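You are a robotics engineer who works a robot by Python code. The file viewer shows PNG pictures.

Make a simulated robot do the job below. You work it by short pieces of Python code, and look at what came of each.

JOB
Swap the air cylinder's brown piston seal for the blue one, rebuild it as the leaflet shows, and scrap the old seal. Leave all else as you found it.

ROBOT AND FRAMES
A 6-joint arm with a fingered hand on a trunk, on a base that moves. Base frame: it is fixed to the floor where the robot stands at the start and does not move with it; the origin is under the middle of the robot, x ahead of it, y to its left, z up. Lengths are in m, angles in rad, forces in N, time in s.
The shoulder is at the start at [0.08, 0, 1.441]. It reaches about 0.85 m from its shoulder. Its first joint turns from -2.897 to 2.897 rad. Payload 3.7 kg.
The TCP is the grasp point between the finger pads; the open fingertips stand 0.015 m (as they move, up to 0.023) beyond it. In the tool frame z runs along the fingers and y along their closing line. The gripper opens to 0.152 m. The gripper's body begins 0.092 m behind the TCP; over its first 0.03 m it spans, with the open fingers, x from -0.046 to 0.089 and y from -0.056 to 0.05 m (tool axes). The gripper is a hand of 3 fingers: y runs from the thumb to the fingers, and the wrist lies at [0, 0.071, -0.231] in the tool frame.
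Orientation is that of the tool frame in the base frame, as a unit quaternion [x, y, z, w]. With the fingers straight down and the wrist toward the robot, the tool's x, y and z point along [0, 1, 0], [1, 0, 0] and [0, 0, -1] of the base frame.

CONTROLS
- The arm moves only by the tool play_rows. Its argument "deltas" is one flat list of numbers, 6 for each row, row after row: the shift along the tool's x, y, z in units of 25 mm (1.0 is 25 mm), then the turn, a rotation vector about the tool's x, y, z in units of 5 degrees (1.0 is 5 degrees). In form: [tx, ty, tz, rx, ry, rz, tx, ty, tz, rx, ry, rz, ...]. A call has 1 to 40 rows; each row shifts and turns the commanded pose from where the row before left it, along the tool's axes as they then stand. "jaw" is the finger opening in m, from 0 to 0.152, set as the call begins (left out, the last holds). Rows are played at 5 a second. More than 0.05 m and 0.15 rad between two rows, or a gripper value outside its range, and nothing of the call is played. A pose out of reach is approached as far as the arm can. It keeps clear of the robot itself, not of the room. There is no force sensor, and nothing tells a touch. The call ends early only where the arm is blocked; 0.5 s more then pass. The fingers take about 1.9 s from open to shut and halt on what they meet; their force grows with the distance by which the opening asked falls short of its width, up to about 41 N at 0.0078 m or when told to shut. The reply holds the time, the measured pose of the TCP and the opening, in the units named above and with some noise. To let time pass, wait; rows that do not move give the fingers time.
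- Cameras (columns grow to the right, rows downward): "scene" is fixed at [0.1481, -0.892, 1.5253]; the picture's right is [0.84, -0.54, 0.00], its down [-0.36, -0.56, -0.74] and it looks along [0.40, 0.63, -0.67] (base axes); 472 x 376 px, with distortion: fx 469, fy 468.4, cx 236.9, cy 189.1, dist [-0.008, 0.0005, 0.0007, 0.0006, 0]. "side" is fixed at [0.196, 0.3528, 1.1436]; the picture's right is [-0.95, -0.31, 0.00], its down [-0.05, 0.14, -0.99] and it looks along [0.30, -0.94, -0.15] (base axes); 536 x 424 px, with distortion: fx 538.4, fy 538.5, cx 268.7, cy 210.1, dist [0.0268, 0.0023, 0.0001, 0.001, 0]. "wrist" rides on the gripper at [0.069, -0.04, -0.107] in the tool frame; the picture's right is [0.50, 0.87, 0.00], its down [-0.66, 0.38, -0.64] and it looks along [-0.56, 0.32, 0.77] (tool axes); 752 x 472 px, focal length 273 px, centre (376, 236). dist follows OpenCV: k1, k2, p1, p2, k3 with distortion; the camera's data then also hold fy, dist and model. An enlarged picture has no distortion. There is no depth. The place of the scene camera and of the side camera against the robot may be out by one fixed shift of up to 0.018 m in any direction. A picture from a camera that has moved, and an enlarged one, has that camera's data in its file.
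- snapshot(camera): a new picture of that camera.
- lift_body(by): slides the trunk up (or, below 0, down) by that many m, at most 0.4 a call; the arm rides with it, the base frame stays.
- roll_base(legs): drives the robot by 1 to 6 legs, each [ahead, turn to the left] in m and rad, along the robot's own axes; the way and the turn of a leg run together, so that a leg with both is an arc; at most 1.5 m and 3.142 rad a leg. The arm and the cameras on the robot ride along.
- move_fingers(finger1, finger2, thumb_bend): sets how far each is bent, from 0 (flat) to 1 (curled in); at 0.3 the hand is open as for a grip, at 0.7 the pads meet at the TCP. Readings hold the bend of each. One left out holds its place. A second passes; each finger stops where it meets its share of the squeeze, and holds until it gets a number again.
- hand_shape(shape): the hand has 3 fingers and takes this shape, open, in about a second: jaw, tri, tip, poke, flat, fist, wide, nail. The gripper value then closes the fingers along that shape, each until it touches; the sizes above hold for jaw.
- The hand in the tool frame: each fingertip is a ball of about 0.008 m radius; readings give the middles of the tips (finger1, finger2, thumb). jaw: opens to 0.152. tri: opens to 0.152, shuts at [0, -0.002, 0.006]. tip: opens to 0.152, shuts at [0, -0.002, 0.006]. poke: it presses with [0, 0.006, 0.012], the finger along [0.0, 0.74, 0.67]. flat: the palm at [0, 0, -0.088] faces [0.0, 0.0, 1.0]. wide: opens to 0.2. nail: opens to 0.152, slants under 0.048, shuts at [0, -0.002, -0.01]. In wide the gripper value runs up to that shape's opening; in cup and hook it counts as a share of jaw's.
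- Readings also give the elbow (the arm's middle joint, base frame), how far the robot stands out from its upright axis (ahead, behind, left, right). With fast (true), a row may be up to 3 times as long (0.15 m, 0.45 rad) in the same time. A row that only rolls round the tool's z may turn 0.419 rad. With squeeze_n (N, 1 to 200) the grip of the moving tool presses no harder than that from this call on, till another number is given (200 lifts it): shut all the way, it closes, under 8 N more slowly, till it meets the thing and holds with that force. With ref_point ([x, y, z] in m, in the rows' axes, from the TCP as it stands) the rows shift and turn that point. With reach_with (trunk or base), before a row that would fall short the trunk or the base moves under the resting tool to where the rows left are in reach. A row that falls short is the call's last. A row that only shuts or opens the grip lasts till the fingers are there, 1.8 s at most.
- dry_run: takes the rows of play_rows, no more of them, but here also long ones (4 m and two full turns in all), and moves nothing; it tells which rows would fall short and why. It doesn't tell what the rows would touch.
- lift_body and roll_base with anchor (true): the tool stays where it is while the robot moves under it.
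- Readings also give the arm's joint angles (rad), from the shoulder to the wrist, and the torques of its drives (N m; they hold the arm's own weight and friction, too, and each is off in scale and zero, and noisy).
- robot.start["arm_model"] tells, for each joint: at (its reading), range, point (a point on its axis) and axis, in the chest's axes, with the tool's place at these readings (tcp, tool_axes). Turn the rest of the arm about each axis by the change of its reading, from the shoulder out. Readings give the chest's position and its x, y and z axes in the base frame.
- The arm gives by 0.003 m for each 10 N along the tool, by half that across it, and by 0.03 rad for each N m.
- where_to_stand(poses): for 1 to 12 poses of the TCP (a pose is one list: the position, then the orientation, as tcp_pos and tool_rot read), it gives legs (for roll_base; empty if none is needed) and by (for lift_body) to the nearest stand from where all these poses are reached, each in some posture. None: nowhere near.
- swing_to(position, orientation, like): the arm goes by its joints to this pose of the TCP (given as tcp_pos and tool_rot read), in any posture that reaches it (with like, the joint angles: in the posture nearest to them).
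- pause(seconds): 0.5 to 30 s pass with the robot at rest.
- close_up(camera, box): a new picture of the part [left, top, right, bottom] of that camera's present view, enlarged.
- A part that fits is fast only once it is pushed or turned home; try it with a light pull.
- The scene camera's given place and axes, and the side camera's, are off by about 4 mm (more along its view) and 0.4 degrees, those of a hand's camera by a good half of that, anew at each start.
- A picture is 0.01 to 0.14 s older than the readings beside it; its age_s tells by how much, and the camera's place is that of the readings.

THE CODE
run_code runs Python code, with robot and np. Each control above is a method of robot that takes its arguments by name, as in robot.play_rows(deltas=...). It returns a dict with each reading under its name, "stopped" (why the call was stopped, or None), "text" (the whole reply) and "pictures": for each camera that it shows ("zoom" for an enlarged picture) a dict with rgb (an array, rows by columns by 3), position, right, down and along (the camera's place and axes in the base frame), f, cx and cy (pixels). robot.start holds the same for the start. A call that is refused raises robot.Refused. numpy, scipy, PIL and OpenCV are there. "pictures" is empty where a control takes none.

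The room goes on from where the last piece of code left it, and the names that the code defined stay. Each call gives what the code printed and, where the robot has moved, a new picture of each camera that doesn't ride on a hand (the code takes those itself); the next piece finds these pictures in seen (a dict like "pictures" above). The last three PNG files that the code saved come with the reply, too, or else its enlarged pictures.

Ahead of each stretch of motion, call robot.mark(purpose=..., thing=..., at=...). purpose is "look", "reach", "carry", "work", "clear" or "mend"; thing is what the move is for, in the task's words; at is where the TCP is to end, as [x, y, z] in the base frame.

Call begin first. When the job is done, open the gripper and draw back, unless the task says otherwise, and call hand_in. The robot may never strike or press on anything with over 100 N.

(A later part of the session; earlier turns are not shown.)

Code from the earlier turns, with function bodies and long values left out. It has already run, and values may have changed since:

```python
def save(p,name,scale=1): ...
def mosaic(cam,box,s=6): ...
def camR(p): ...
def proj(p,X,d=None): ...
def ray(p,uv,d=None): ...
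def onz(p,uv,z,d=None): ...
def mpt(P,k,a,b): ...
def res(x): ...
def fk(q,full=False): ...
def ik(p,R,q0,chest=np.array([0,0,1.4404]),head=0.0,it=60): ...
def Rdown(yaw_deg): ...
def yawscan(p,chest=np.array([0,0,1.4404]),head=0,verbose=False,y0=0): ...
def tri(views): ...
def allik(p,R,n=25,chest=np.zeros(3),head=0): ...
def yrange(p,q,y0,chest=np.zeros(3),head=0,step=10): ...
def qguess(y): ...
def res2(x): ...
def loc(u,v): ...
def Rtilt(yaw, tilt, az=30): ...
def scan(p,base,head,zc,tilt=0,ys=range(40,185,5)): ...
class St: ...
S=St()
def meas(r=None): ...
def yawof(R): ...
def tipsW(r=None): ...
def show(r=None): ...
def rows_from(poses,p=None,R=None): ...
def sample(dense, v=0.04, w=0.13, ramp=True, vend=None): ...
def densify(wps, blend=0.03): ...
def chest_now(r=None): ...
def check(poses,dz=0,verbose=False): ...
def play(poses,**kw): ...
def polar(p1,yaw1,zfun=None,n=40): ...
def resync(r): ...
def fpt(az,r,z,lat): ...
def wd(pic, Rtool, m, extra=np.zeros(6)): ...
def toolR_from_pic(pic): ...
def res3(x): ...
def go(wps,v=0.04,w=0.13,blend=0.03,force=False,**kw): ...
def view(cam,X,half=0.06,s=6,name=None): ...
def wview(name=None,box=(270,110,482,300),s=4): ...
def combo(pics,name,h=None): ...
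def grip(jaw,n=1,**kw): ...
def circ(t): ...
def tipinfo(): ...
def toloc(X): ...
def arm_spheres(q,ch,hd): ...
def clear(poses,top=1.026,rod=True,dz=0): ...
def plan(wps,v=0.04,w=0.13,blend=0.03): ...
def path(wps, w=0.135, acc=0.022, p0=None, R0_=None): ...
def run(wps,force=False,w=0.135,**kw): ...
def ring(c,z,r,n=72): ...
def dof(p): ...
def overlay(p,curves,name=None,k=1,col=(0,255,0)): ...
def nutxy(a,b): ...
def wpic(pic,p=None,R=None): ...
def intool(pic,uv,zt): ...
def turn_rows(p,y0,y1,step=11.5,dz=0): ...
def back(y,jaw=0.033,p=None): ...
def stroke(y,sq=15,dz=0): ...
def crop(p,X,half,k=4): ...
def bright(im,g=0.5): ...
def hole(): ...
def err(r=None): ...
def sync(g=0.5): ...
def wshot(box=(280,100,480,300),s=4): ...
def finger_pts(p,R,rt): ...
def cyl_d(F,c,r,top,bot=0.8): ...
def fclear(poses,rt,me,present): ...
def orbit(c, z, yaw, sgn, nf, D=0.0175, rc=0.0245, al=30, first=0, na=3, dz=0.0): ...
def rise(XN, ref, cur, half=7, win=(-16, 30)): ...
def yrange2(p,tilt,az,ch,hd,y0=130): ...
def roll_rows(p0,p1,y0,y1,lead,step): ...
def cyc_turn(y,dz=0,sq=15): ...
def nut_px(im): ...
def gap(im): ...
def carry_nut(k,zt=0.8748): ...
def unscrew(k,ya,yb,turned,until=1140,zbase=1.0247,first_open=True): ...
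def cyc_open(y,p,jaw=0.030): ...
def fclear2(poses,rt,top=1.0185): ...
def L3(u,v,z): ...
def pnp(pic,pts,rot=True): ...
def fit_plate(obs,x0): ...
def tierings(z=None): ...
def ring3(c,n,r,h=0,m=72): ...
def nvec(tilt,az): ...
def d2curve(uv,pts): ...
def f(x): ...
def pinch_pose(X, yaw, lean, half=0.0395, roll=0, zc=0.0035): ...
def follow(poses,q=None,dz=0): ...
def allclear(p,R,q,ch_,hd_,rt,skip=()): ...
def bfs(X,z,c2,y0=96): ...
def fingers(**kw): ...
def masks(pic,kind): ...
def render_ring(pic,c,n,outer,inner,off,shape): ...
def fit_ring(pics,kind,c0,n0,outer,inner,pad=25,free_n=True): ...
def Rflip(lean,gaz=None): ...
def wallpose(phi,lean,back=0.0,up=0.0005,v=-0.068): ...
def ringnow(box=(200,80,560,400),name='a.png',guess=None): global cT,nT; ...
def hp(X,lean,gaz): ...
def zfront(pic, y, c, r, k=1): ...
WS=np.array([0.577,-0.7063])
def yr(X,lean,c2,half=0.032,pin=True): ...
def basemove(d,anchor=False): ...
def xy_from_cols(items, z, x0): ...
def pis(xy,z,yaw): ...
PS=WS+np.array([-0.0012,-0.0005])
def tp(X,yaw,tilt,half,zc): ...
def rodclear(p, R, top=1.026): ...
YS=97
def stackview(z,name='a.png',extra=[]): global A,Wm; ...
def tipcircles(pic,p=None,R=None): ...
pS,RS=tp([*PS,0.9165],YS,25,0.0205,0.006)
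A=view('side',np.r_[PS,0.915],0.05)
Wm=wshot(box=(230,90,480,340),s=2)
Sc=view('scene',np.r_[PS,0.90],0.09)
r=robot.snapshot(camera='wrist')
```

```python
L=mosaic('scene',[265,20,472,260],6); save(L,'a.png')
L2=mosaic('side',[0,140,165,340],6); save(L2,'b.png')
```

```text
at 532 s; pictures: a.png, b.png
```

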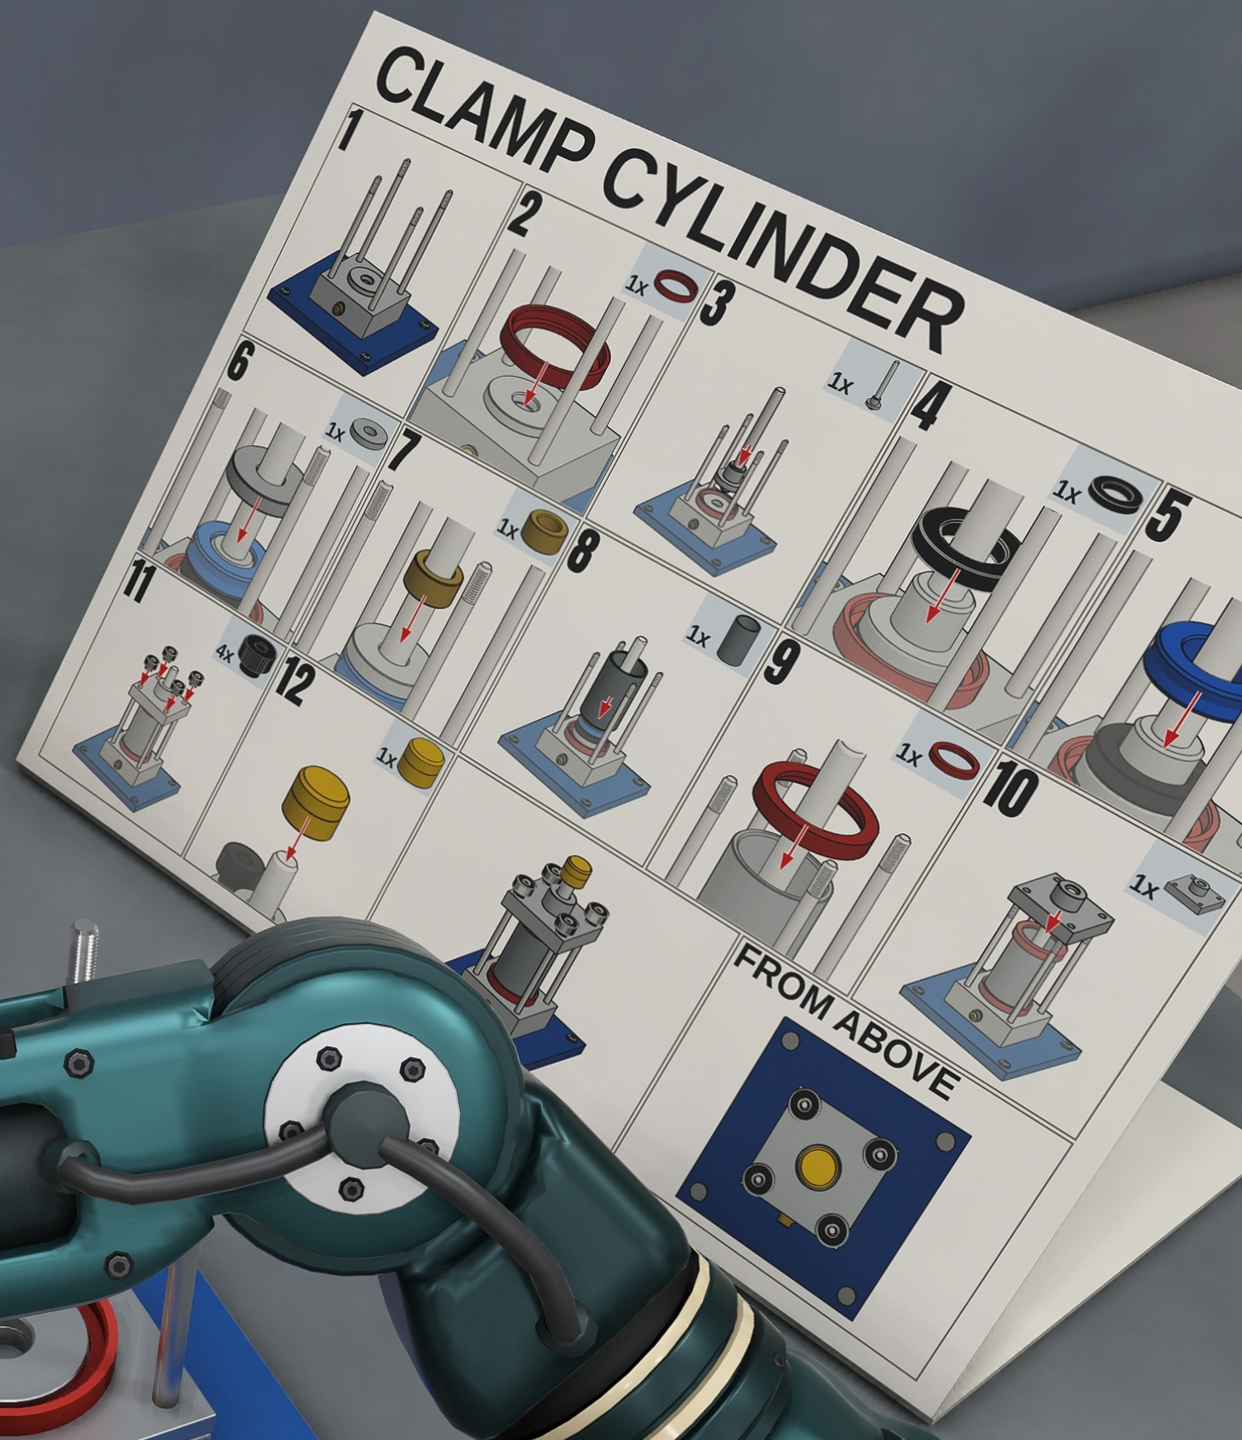

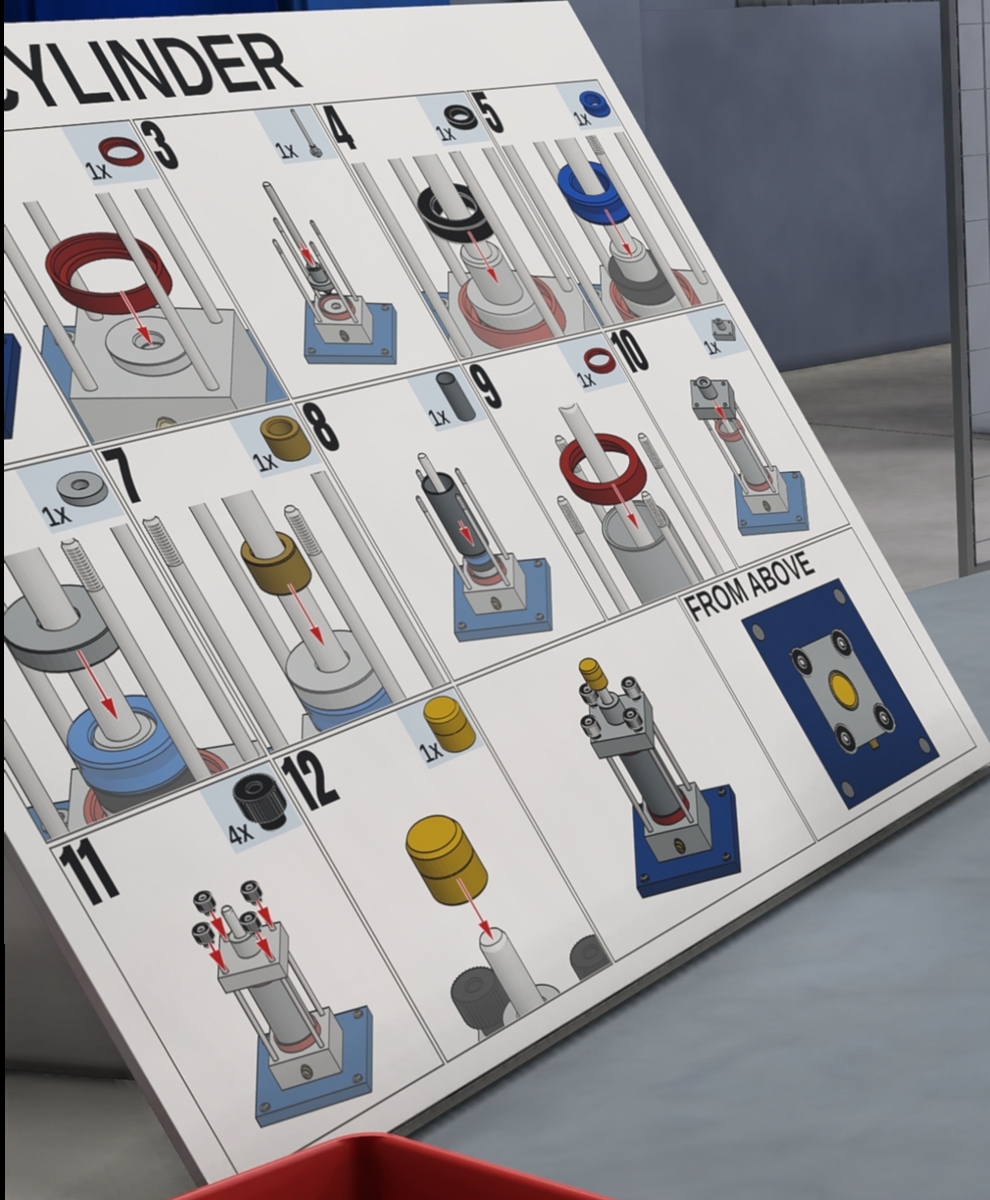

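```python
robot.mark(purpose='mend',thing='brass spacer',at=[float(S.p[0]),float(S.p[1])+0.008,0.921])
fingers(finger2=0.555,thumb_bend=0.555)
PS_old=np.array(PS).copy(); WS_old=np.array(WS).copy()
PS=PS_old+[0.0001,0.0077]; WS=WS_old+[0.0001,0.0077]
stackview(0.92)
Sc=view('scene',np.r_[PS,0.90],0.09); overlay(Sc,[ring(WS,0.8715,0.04),ring(PS,0.9078,0.0237)],'b.png')
```

```text
t 533.5 tcp [ 0.5642 -0.7008  0.9282] yaw 94.7 err mm [ 0.6  0.8 -3.7] deg [0.4  0.01 0.12] w 0.0335 bend [0.57, 0.54, 0.61] chest z 1.4074 stop None
tips mm [[27.8, 16.3, 5.8], [-31.8, 19.1, 8.1], [0.8, -23.8, 5.9]] chord 53.9
at 533 s; pictures: scene, side, a.png, b.png
```

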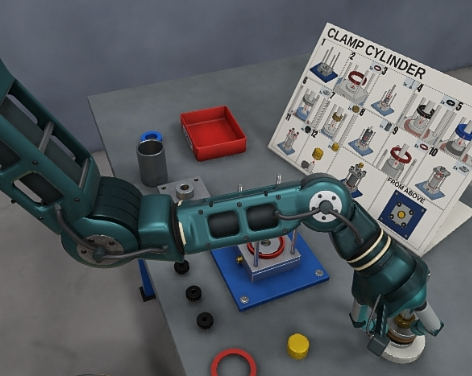

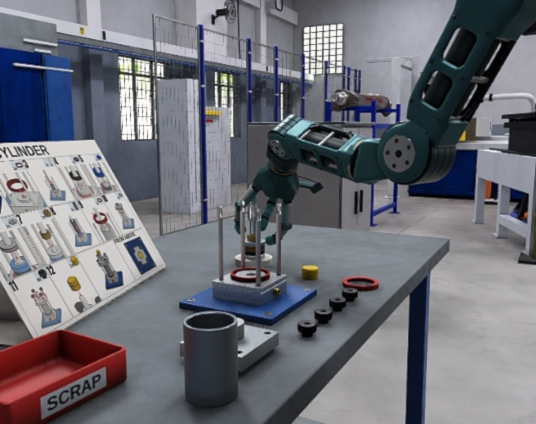

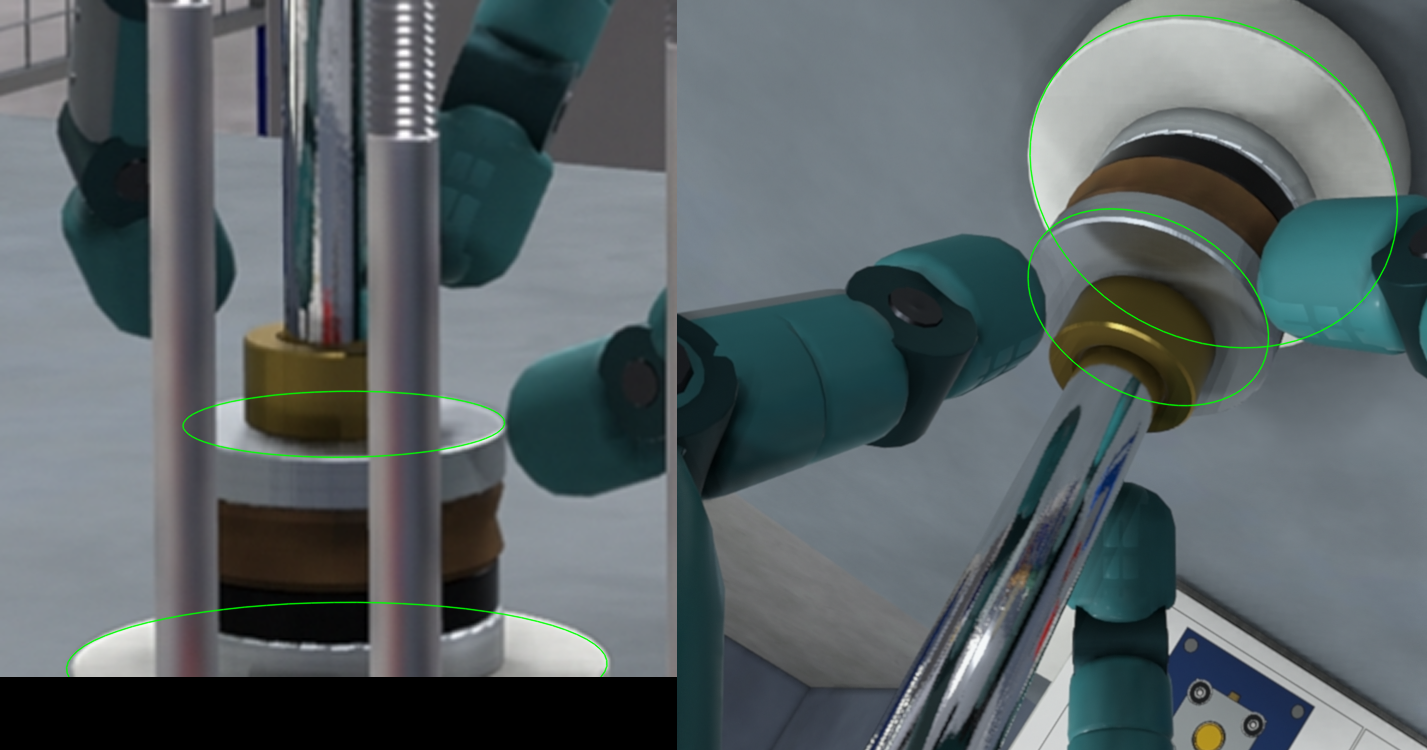

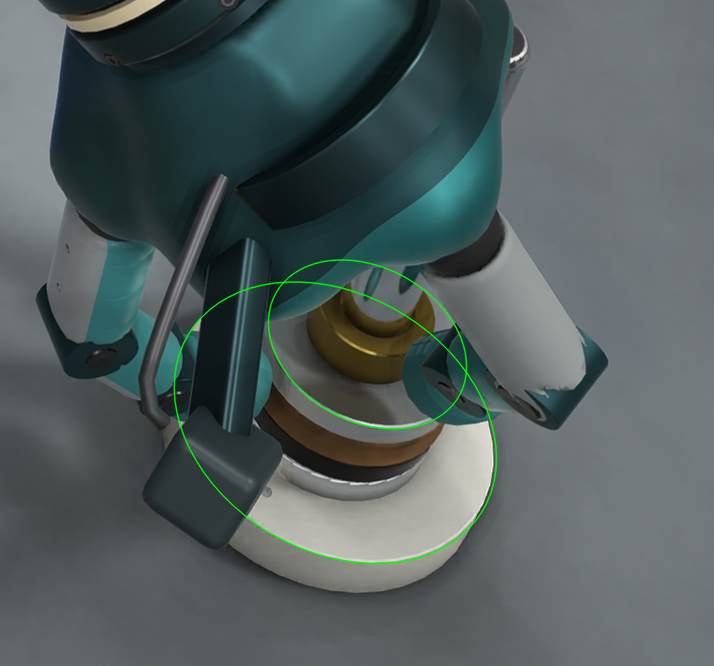

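```python
pS,RS=tp([*PS,0.9165],YS,25,0.0205,0.006)
run([(pS+[0,0,0.016],RS,0.003,0.008),(pS+[0,0,0.003],RS,0,0.005)],squeeze_n=20)
print(S.r['fingertips'],S.r['joint torques'])
stackview(0.91)
```

```text
t 534.8 tcp [ 0.564  -0.6924  0.9152] yaw 94.7 err mm [ 0.3  1.5 -4.7] deg [0.4  0.01 0.12] w 0.0457 bend [0.57, 0.55, 0.55] chest z 1.4074 stop None
[[0.0278, 0.0163, 0.0058], [-0.0318, 0.0187, 0.006], [-0.0001, -0.0374, 0.0059]] [0.1, 12.0, -0.23, 5.78, -0.5, 0.63, 0.24]
at 535 s; pictures: scene, side, a.png
```

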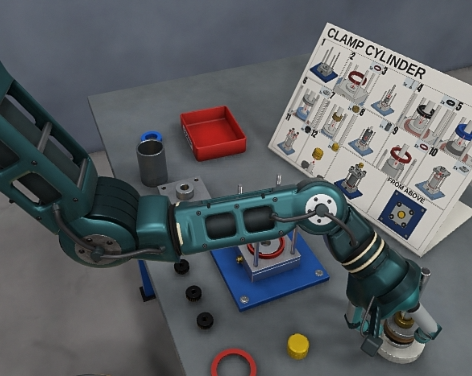

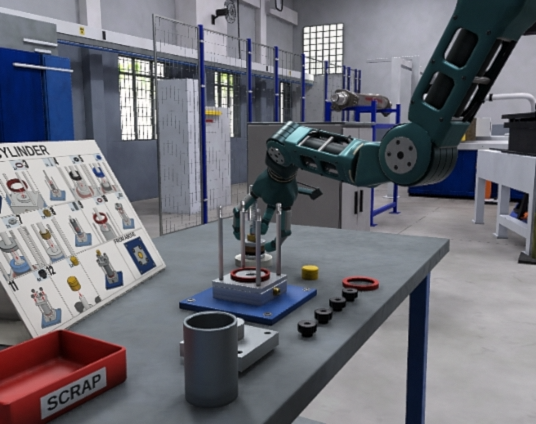

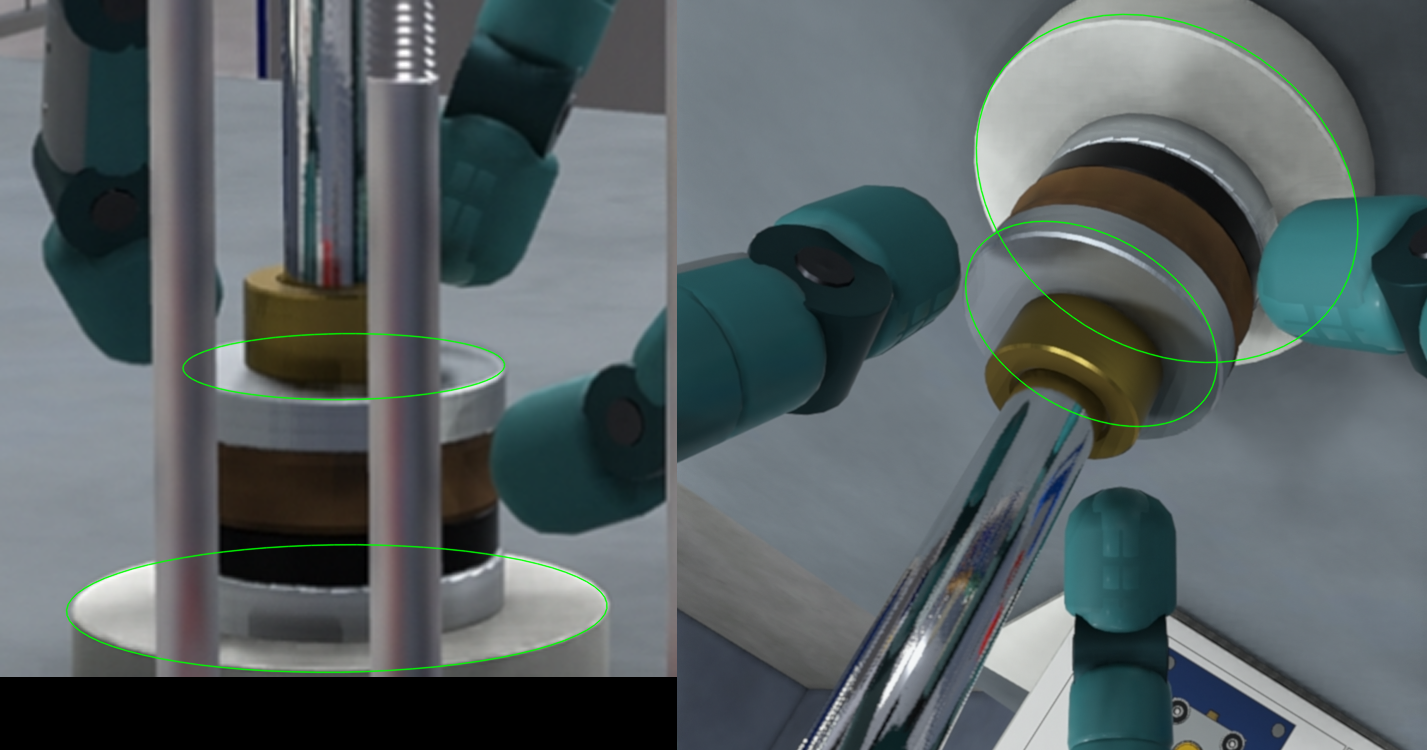

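```python
fingers(finger2=0.72,thumb_bend=0.72)
print(S.r['joint torques'])
stackview(0.91,'a.png'); A1=A; W1=Wm
```

```text
t 536.0 tcp [ 0.5643 -0.6934  0.9159] yaw 94.7 err mm [ 0.6  0.5 -4. ] deg [ 0.28 -0.13  0.12] w 0.0261 bend [0.57, 0.57, 0.69] chest z 1.4074 stop None
tips mm [[27.8, 16.3, 5.8], [-26.1, 14.7, 11.1], [0.2, -12.9, 7.7]] chord 38.3
[-0.5, 10.88, -0.08, 5.22, 0.06, 0.54, 0.18]
at 536 s; pictures: scene, side, a.png
```

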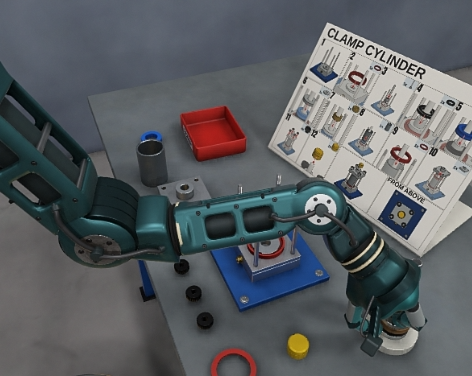

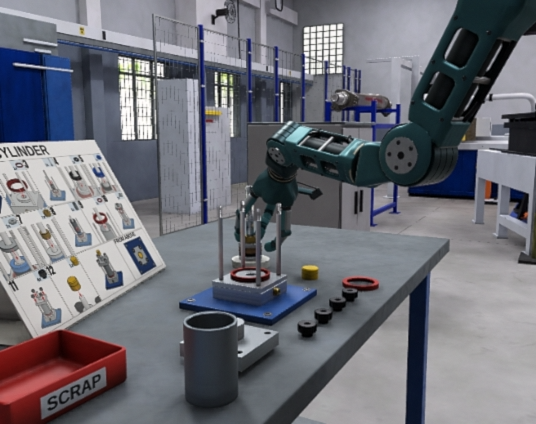

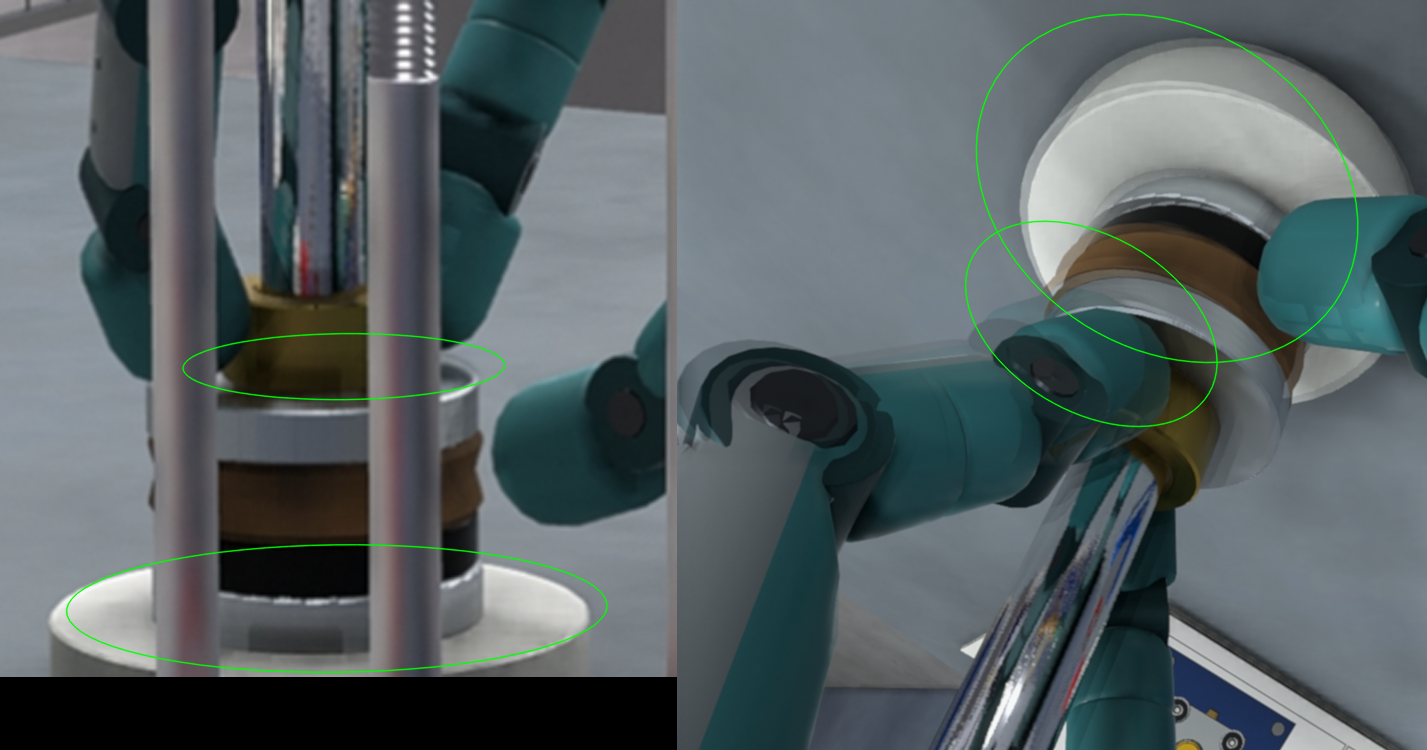

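```python
stackview(0.91,'a.png')
Sc=view('scene',np.r_[PS,0.90],0.09); overlay(Sc,[ring(WS,0.8715,0.04),ring(PS,0.9078,0.0237)],'b.png')
r=robot.pause(seconds=0.5); S.r=r; print(r['text'])
```

```text
time_s: 537.0
tcp_pos: [0.5657, -0.6935, 0.9159]
tool_rot: [-0.06, 0.975, -0.094, 0.194]
gripper_width: 0.0187
shape: fingers
bend: [0.57, 0.54, 0.77]
fingertips: [[0.0278, 0.0163, 0.0058], [-0.0301, 0.0176, 0.012], [0.0005, -0.0023, 0.003]]
joint angles: [0.176, 0.354, 0.0, 1.388, -0.635, -0.979, -1.895]
joint torques: [-0.38, 11.59, 0.03, 5.66, 0.13, 0.63, 0.21]
elbow: [0.2358, -0.464, 1.1016]
trunk travel left (down, up): [-0.768, 0.072]
robot x, y, heading: [0.0296, -0.3665, -0.318]
stands out: [0.649, 0.268, 0.304, 0.304]
chest position: [0.0278, -0.3652, 1.4074]
chest axes: [[0.9497, -0.3133, 0.0], [0.3133, 0.9497, 0.0002], [-0.0001, -0.0002, 1.0]]
at 537 s; pictures: scene, side, a.png, b.png
```

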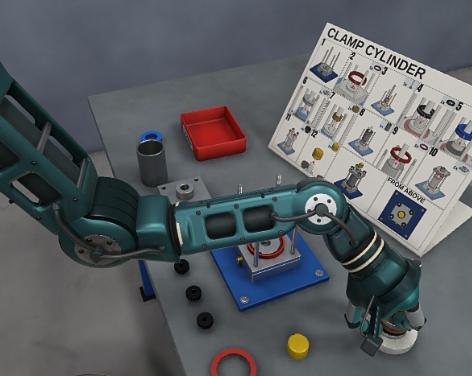

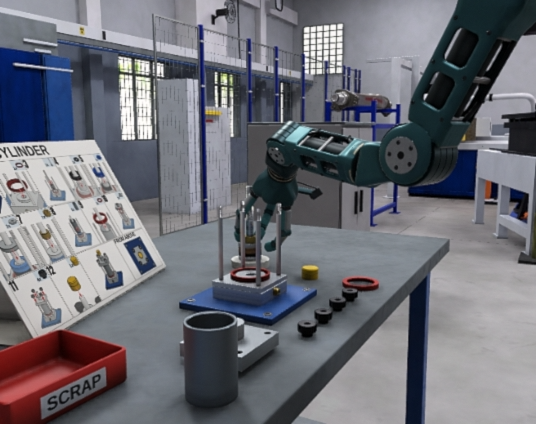

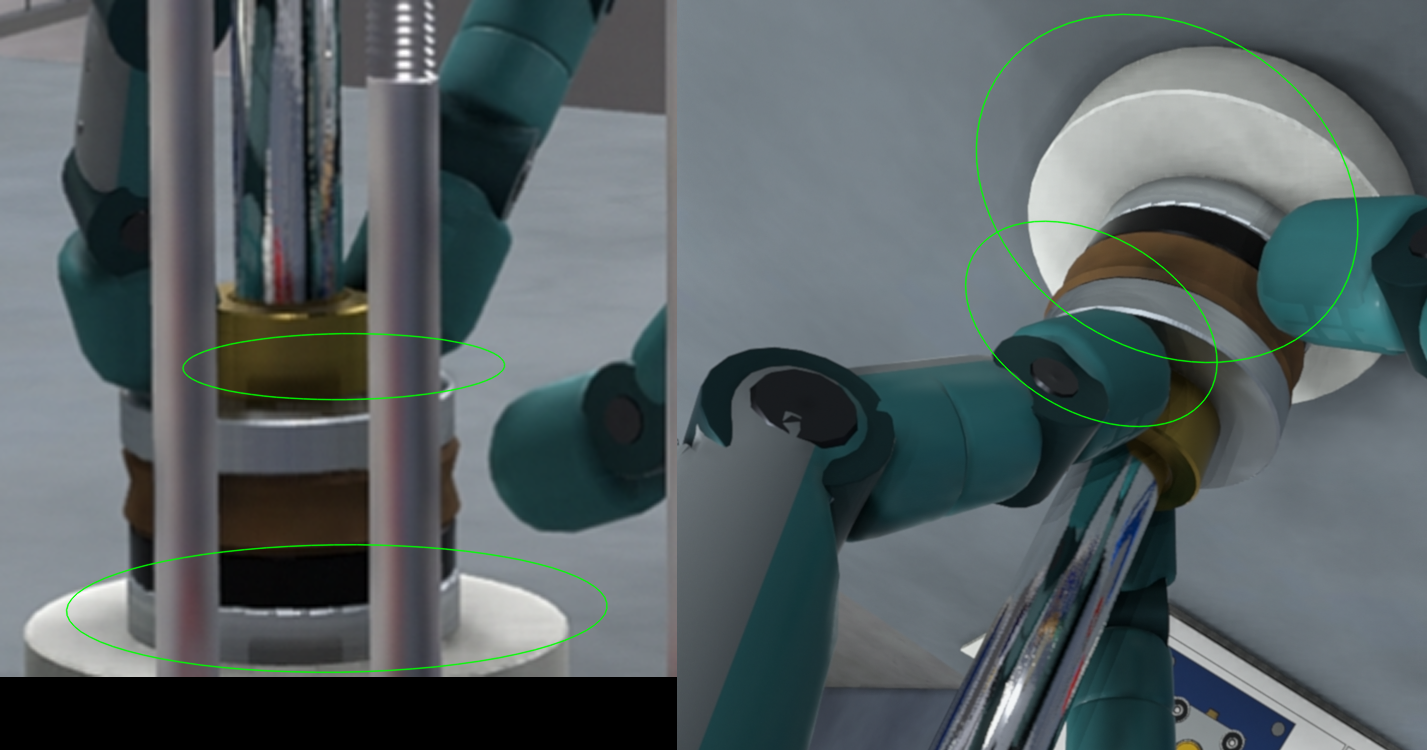

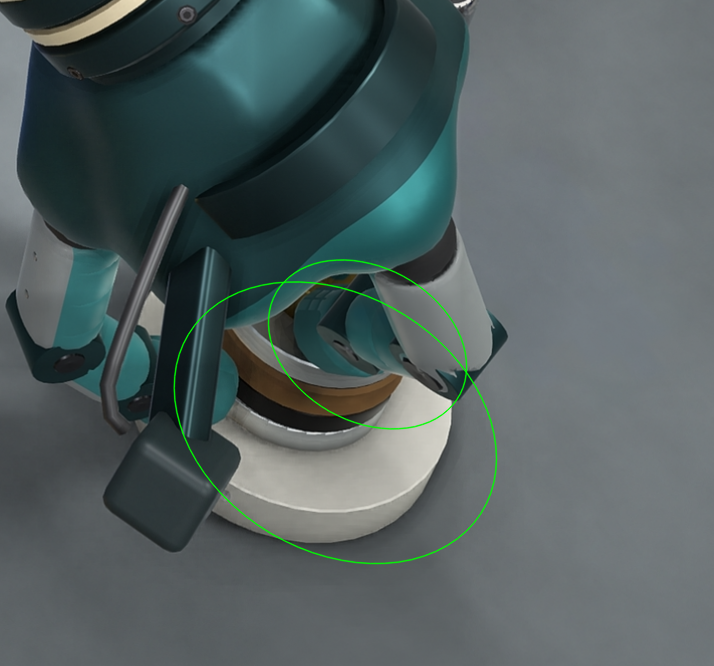

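```python
PS=PS+[0.0016,0.019]; WS=WS+[0.0016,0.019]
robot.mark(purpose='carry',thing='brass spacer',at=[float(S.p[0]),float(S.p[1]),1.05])
run([(S.p+[0,0,0.006],RS,0,0.003)])
print(S.r['fingertips'],S.r['joint torques'])
stackview(0.91,'a.png')
```

```text
t 537.9 tcp [ 0.5648 -0.6927  0.9193] yaw 94.9 err mm [ 1.1  1.2 -6.6] deg [0.37 0.13 0.22] w 0.0182 bend [0.57, 0.54, 0.79] chest z 1.4074 stop None
[[0.0278, 0.0163, 0.0058], [-0.0313, 0.0177, 0.0122], [-0.0001, -0.0011, 0.0018]] [0.31, 15.5, 0.07, 7.52, -0.48, 1.26, 0.42]
at 538 s; pictures: scene, side, a.png
```

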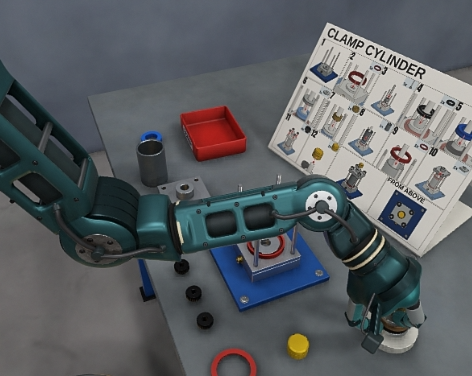

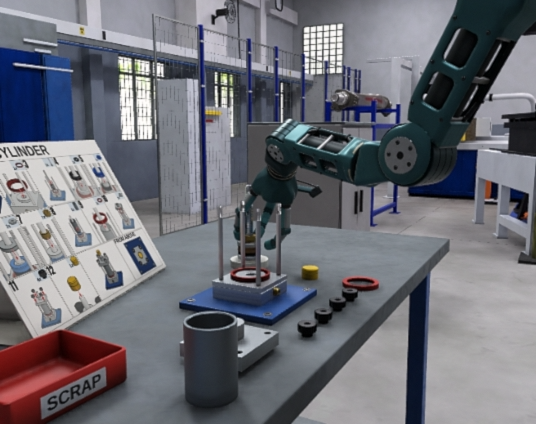

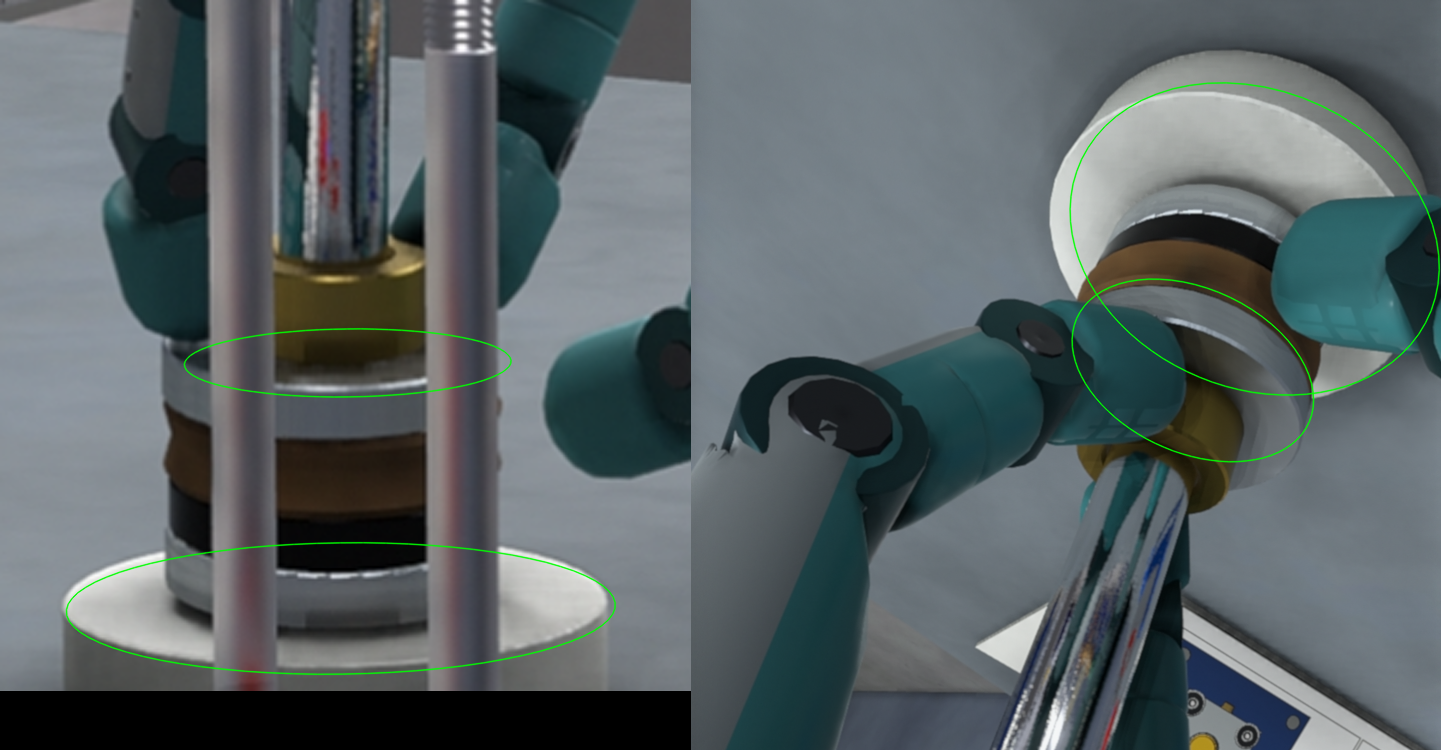

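```python
robot.mark(purpose='mend',thing='brass spacer',at=[float(S.p[0]),float(S.p[1]),float(S.p[2])+0.003])
A2=A
run([(S.p+[0,0,0.003],RS,0,0.003)])
print(S.r['fingertips'],S.r['joint torques'])
A3=view('side',np.r_[PS,0.90],0.05)
play([(S.p,S.R)]*3,squeeze_n=5); show()
print(S.r['fingertips'],S.r['joint torques'])
A4=view('side',np.r_[PS,0.90],0.05)
combo([overlay(A3,[],k=2.4),overlay(A4,[],k=2.4)],'a.png')
```

```text
t 538.7 tcp [ 0.5648 -0.6919  0.9239] yaw 94.9 err mm [ 1.1  2.  -5. ] deg [0.37 0.13 0.22] w 0.018 bend [0.57, 0.54, 0.81] chest z 1.4078 stop None
[[0.0278, 0.0163, 0.0058], [-0.0313, 0.0177, 0.0122], [0.0005, -0.0002, 0.0018]] [0.17, 14.22, -0.2, 7.56, -0.43, 1.18, 0.36]
t 539.8 tcp [ 0.565  -0.6914  0.9265] yaw 94.7 err mm [ 1.3  2.5 -2.4] deg [ 0.64 -0.45  0.22] w 0.0205 bend [0.57, 0.6, 0.71] chest z 1.4075 stop None
[[0.0278, 0.0163, 0.0058], [-0.0222, 0.0119, 0.0099], [-0.0004, -0.0062, 0.0045]] [1.41, 9.71, -0.03, 4.55, -0.69, -0.05, -0.22]
at 540 s; pictures: scene, side, a.png
```

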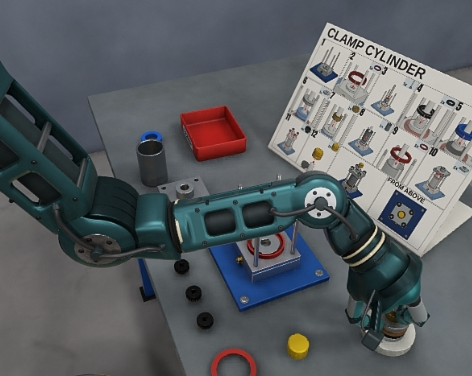

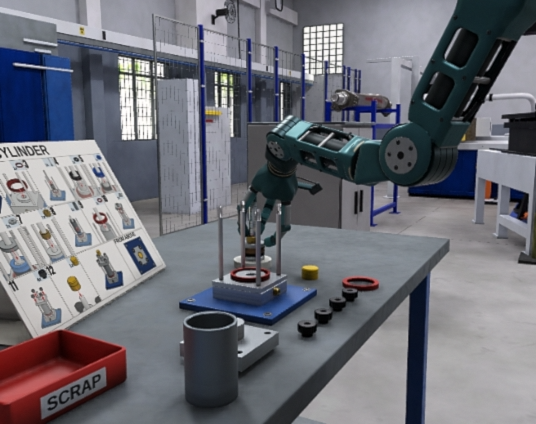

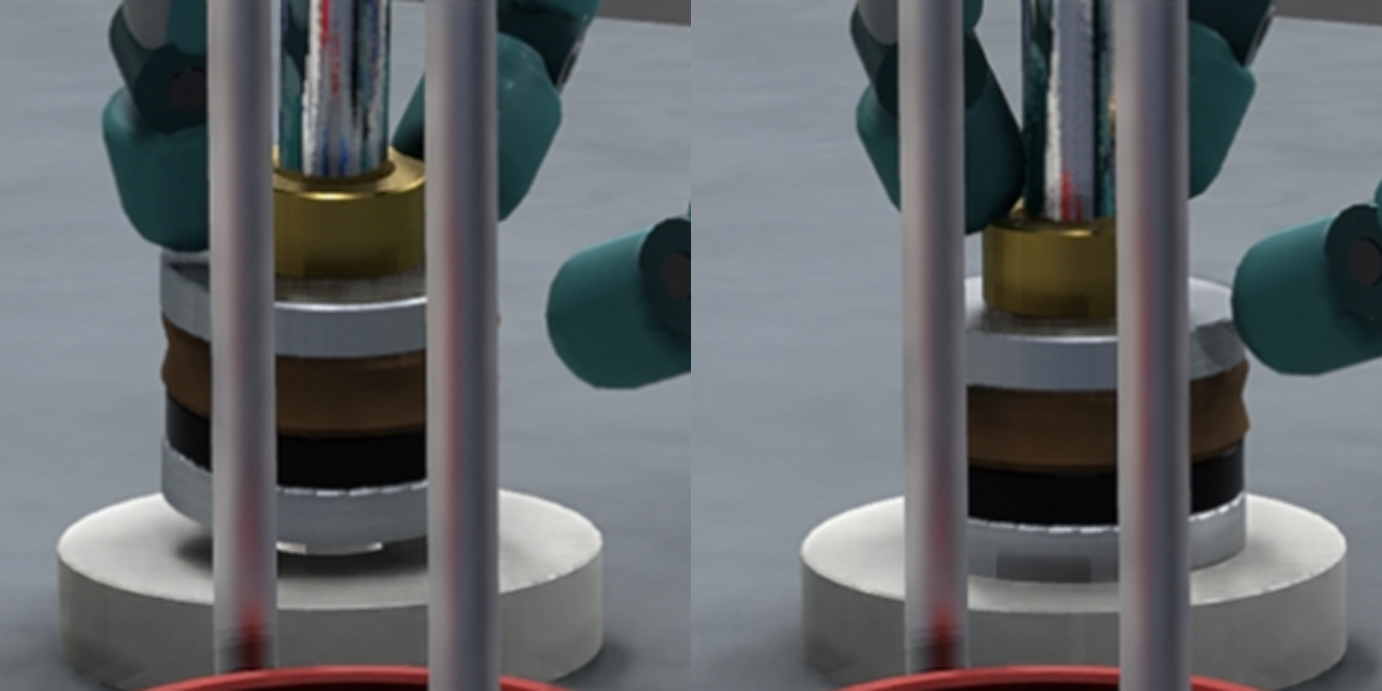

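```python
Wm=wshot(box=(300,160,460,300),s=6); save(Wm,'a.png')
A5=view('side',np.r_[PS,0.91],0.035)
ims=[overlay(a,[],k=3) for a in (A5,)]
ims[0].save('b.png')
Sc=view('scene',np.r_[PS,0.90],0.07); overlay(Sc,[ring(WS,0.8715,0.04),ring(PS,0.9078,0.0237)],'c.png',k=1.6)
```

```text
at 540 s; pictures: a.png, b.png, c.png
```

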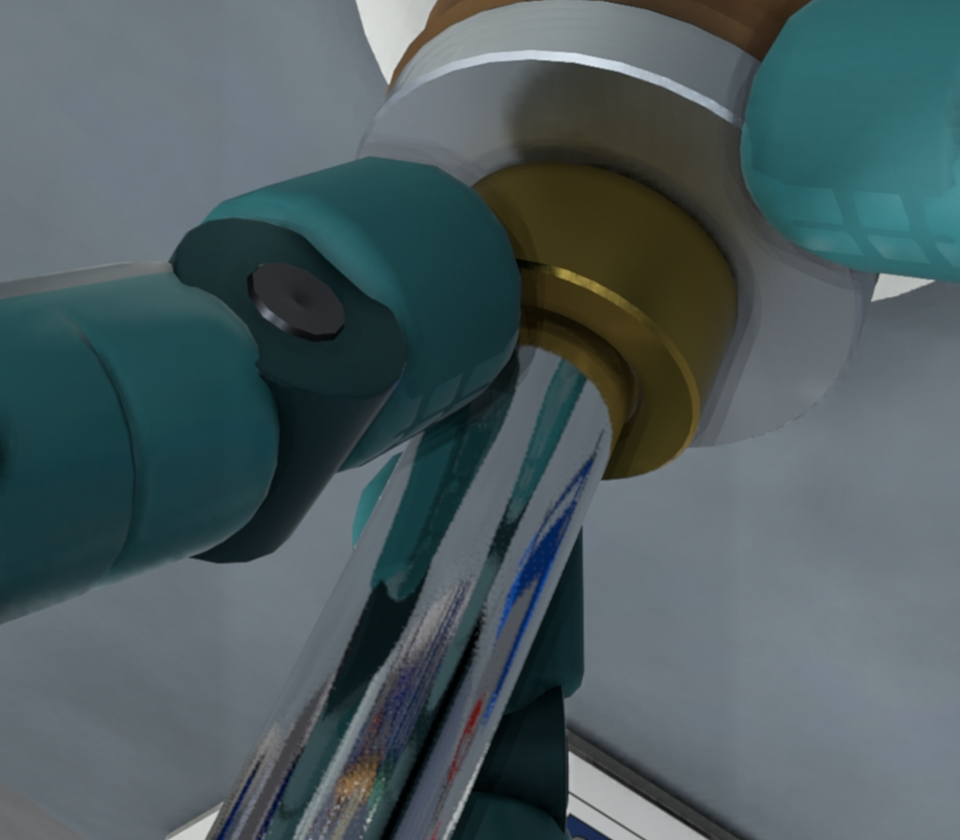

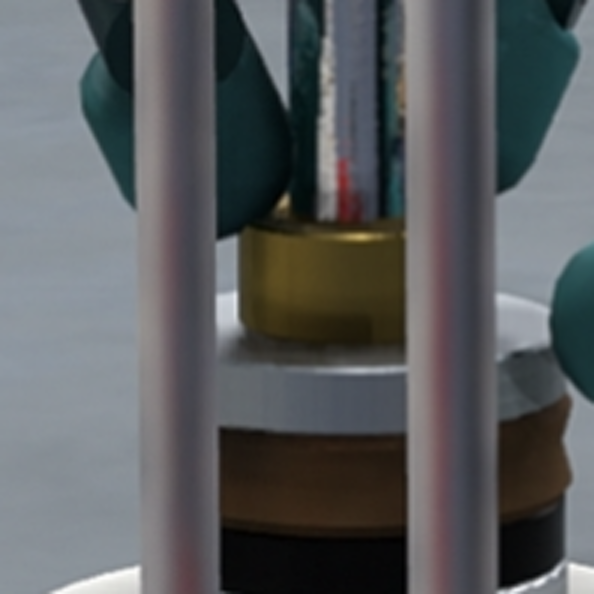

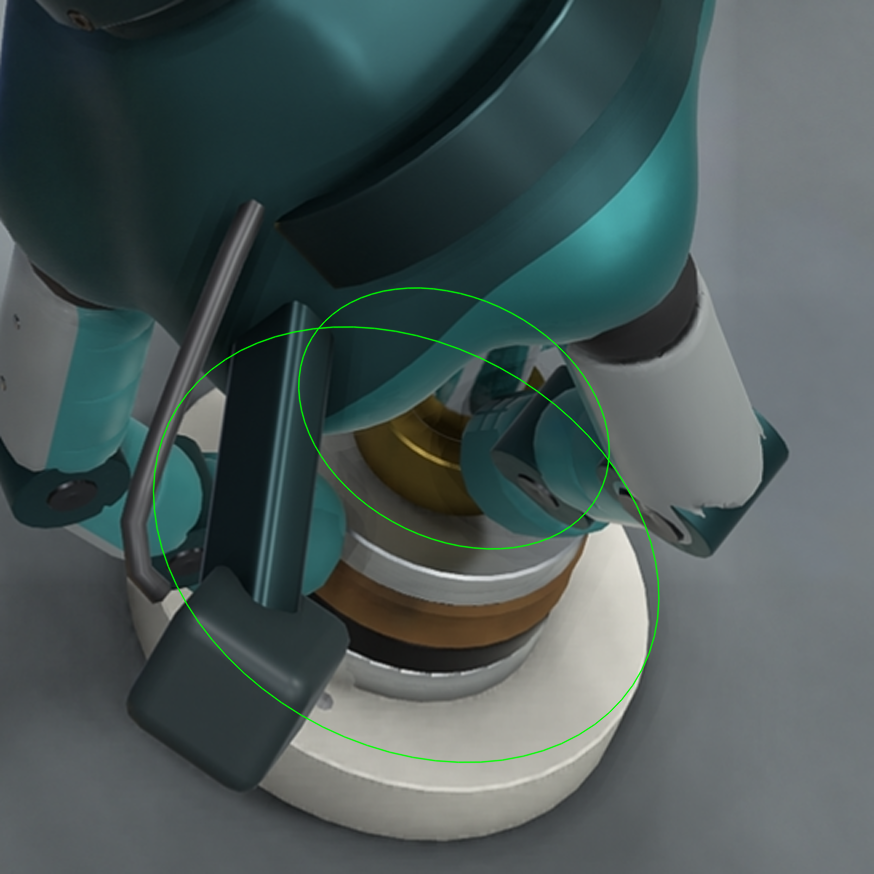

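```python
robot.mark(purpose='reach',thing='brown piston seal',at=[0.555,-0.678,0.892])
play([(S.p,S.R)],squeeze_n=20)
fingers(finger1=0.527,finger2=0.515,thumb_bend=0.515)
stackview(0.90,'a.png')
Sc=view('scene',np.r_[PS,0.90],0.07); overlay(Sc,[ring(WS,0.8715,0.04),ring(PS,0.9078,0.0237)],'c.png',k=1.6)
```

```text
t 541.6 tcp [ 0.5637 -0.6934  0.9234] yaw 94.7 err mm [ 0.   0.5 -5.5] deg [0.4  0.01 0.12] w 0.0569 bend [0.52, 0.51, 0.53] chest z 1.4074 stop None
tips mm [[36.2, 21.8, 5.9], [-38.1, 21.8, 5.8], [0.0, -41.0, 6.3]] chord 73.5
at 542 s; pictures: scene, side, a.png, c.png
```

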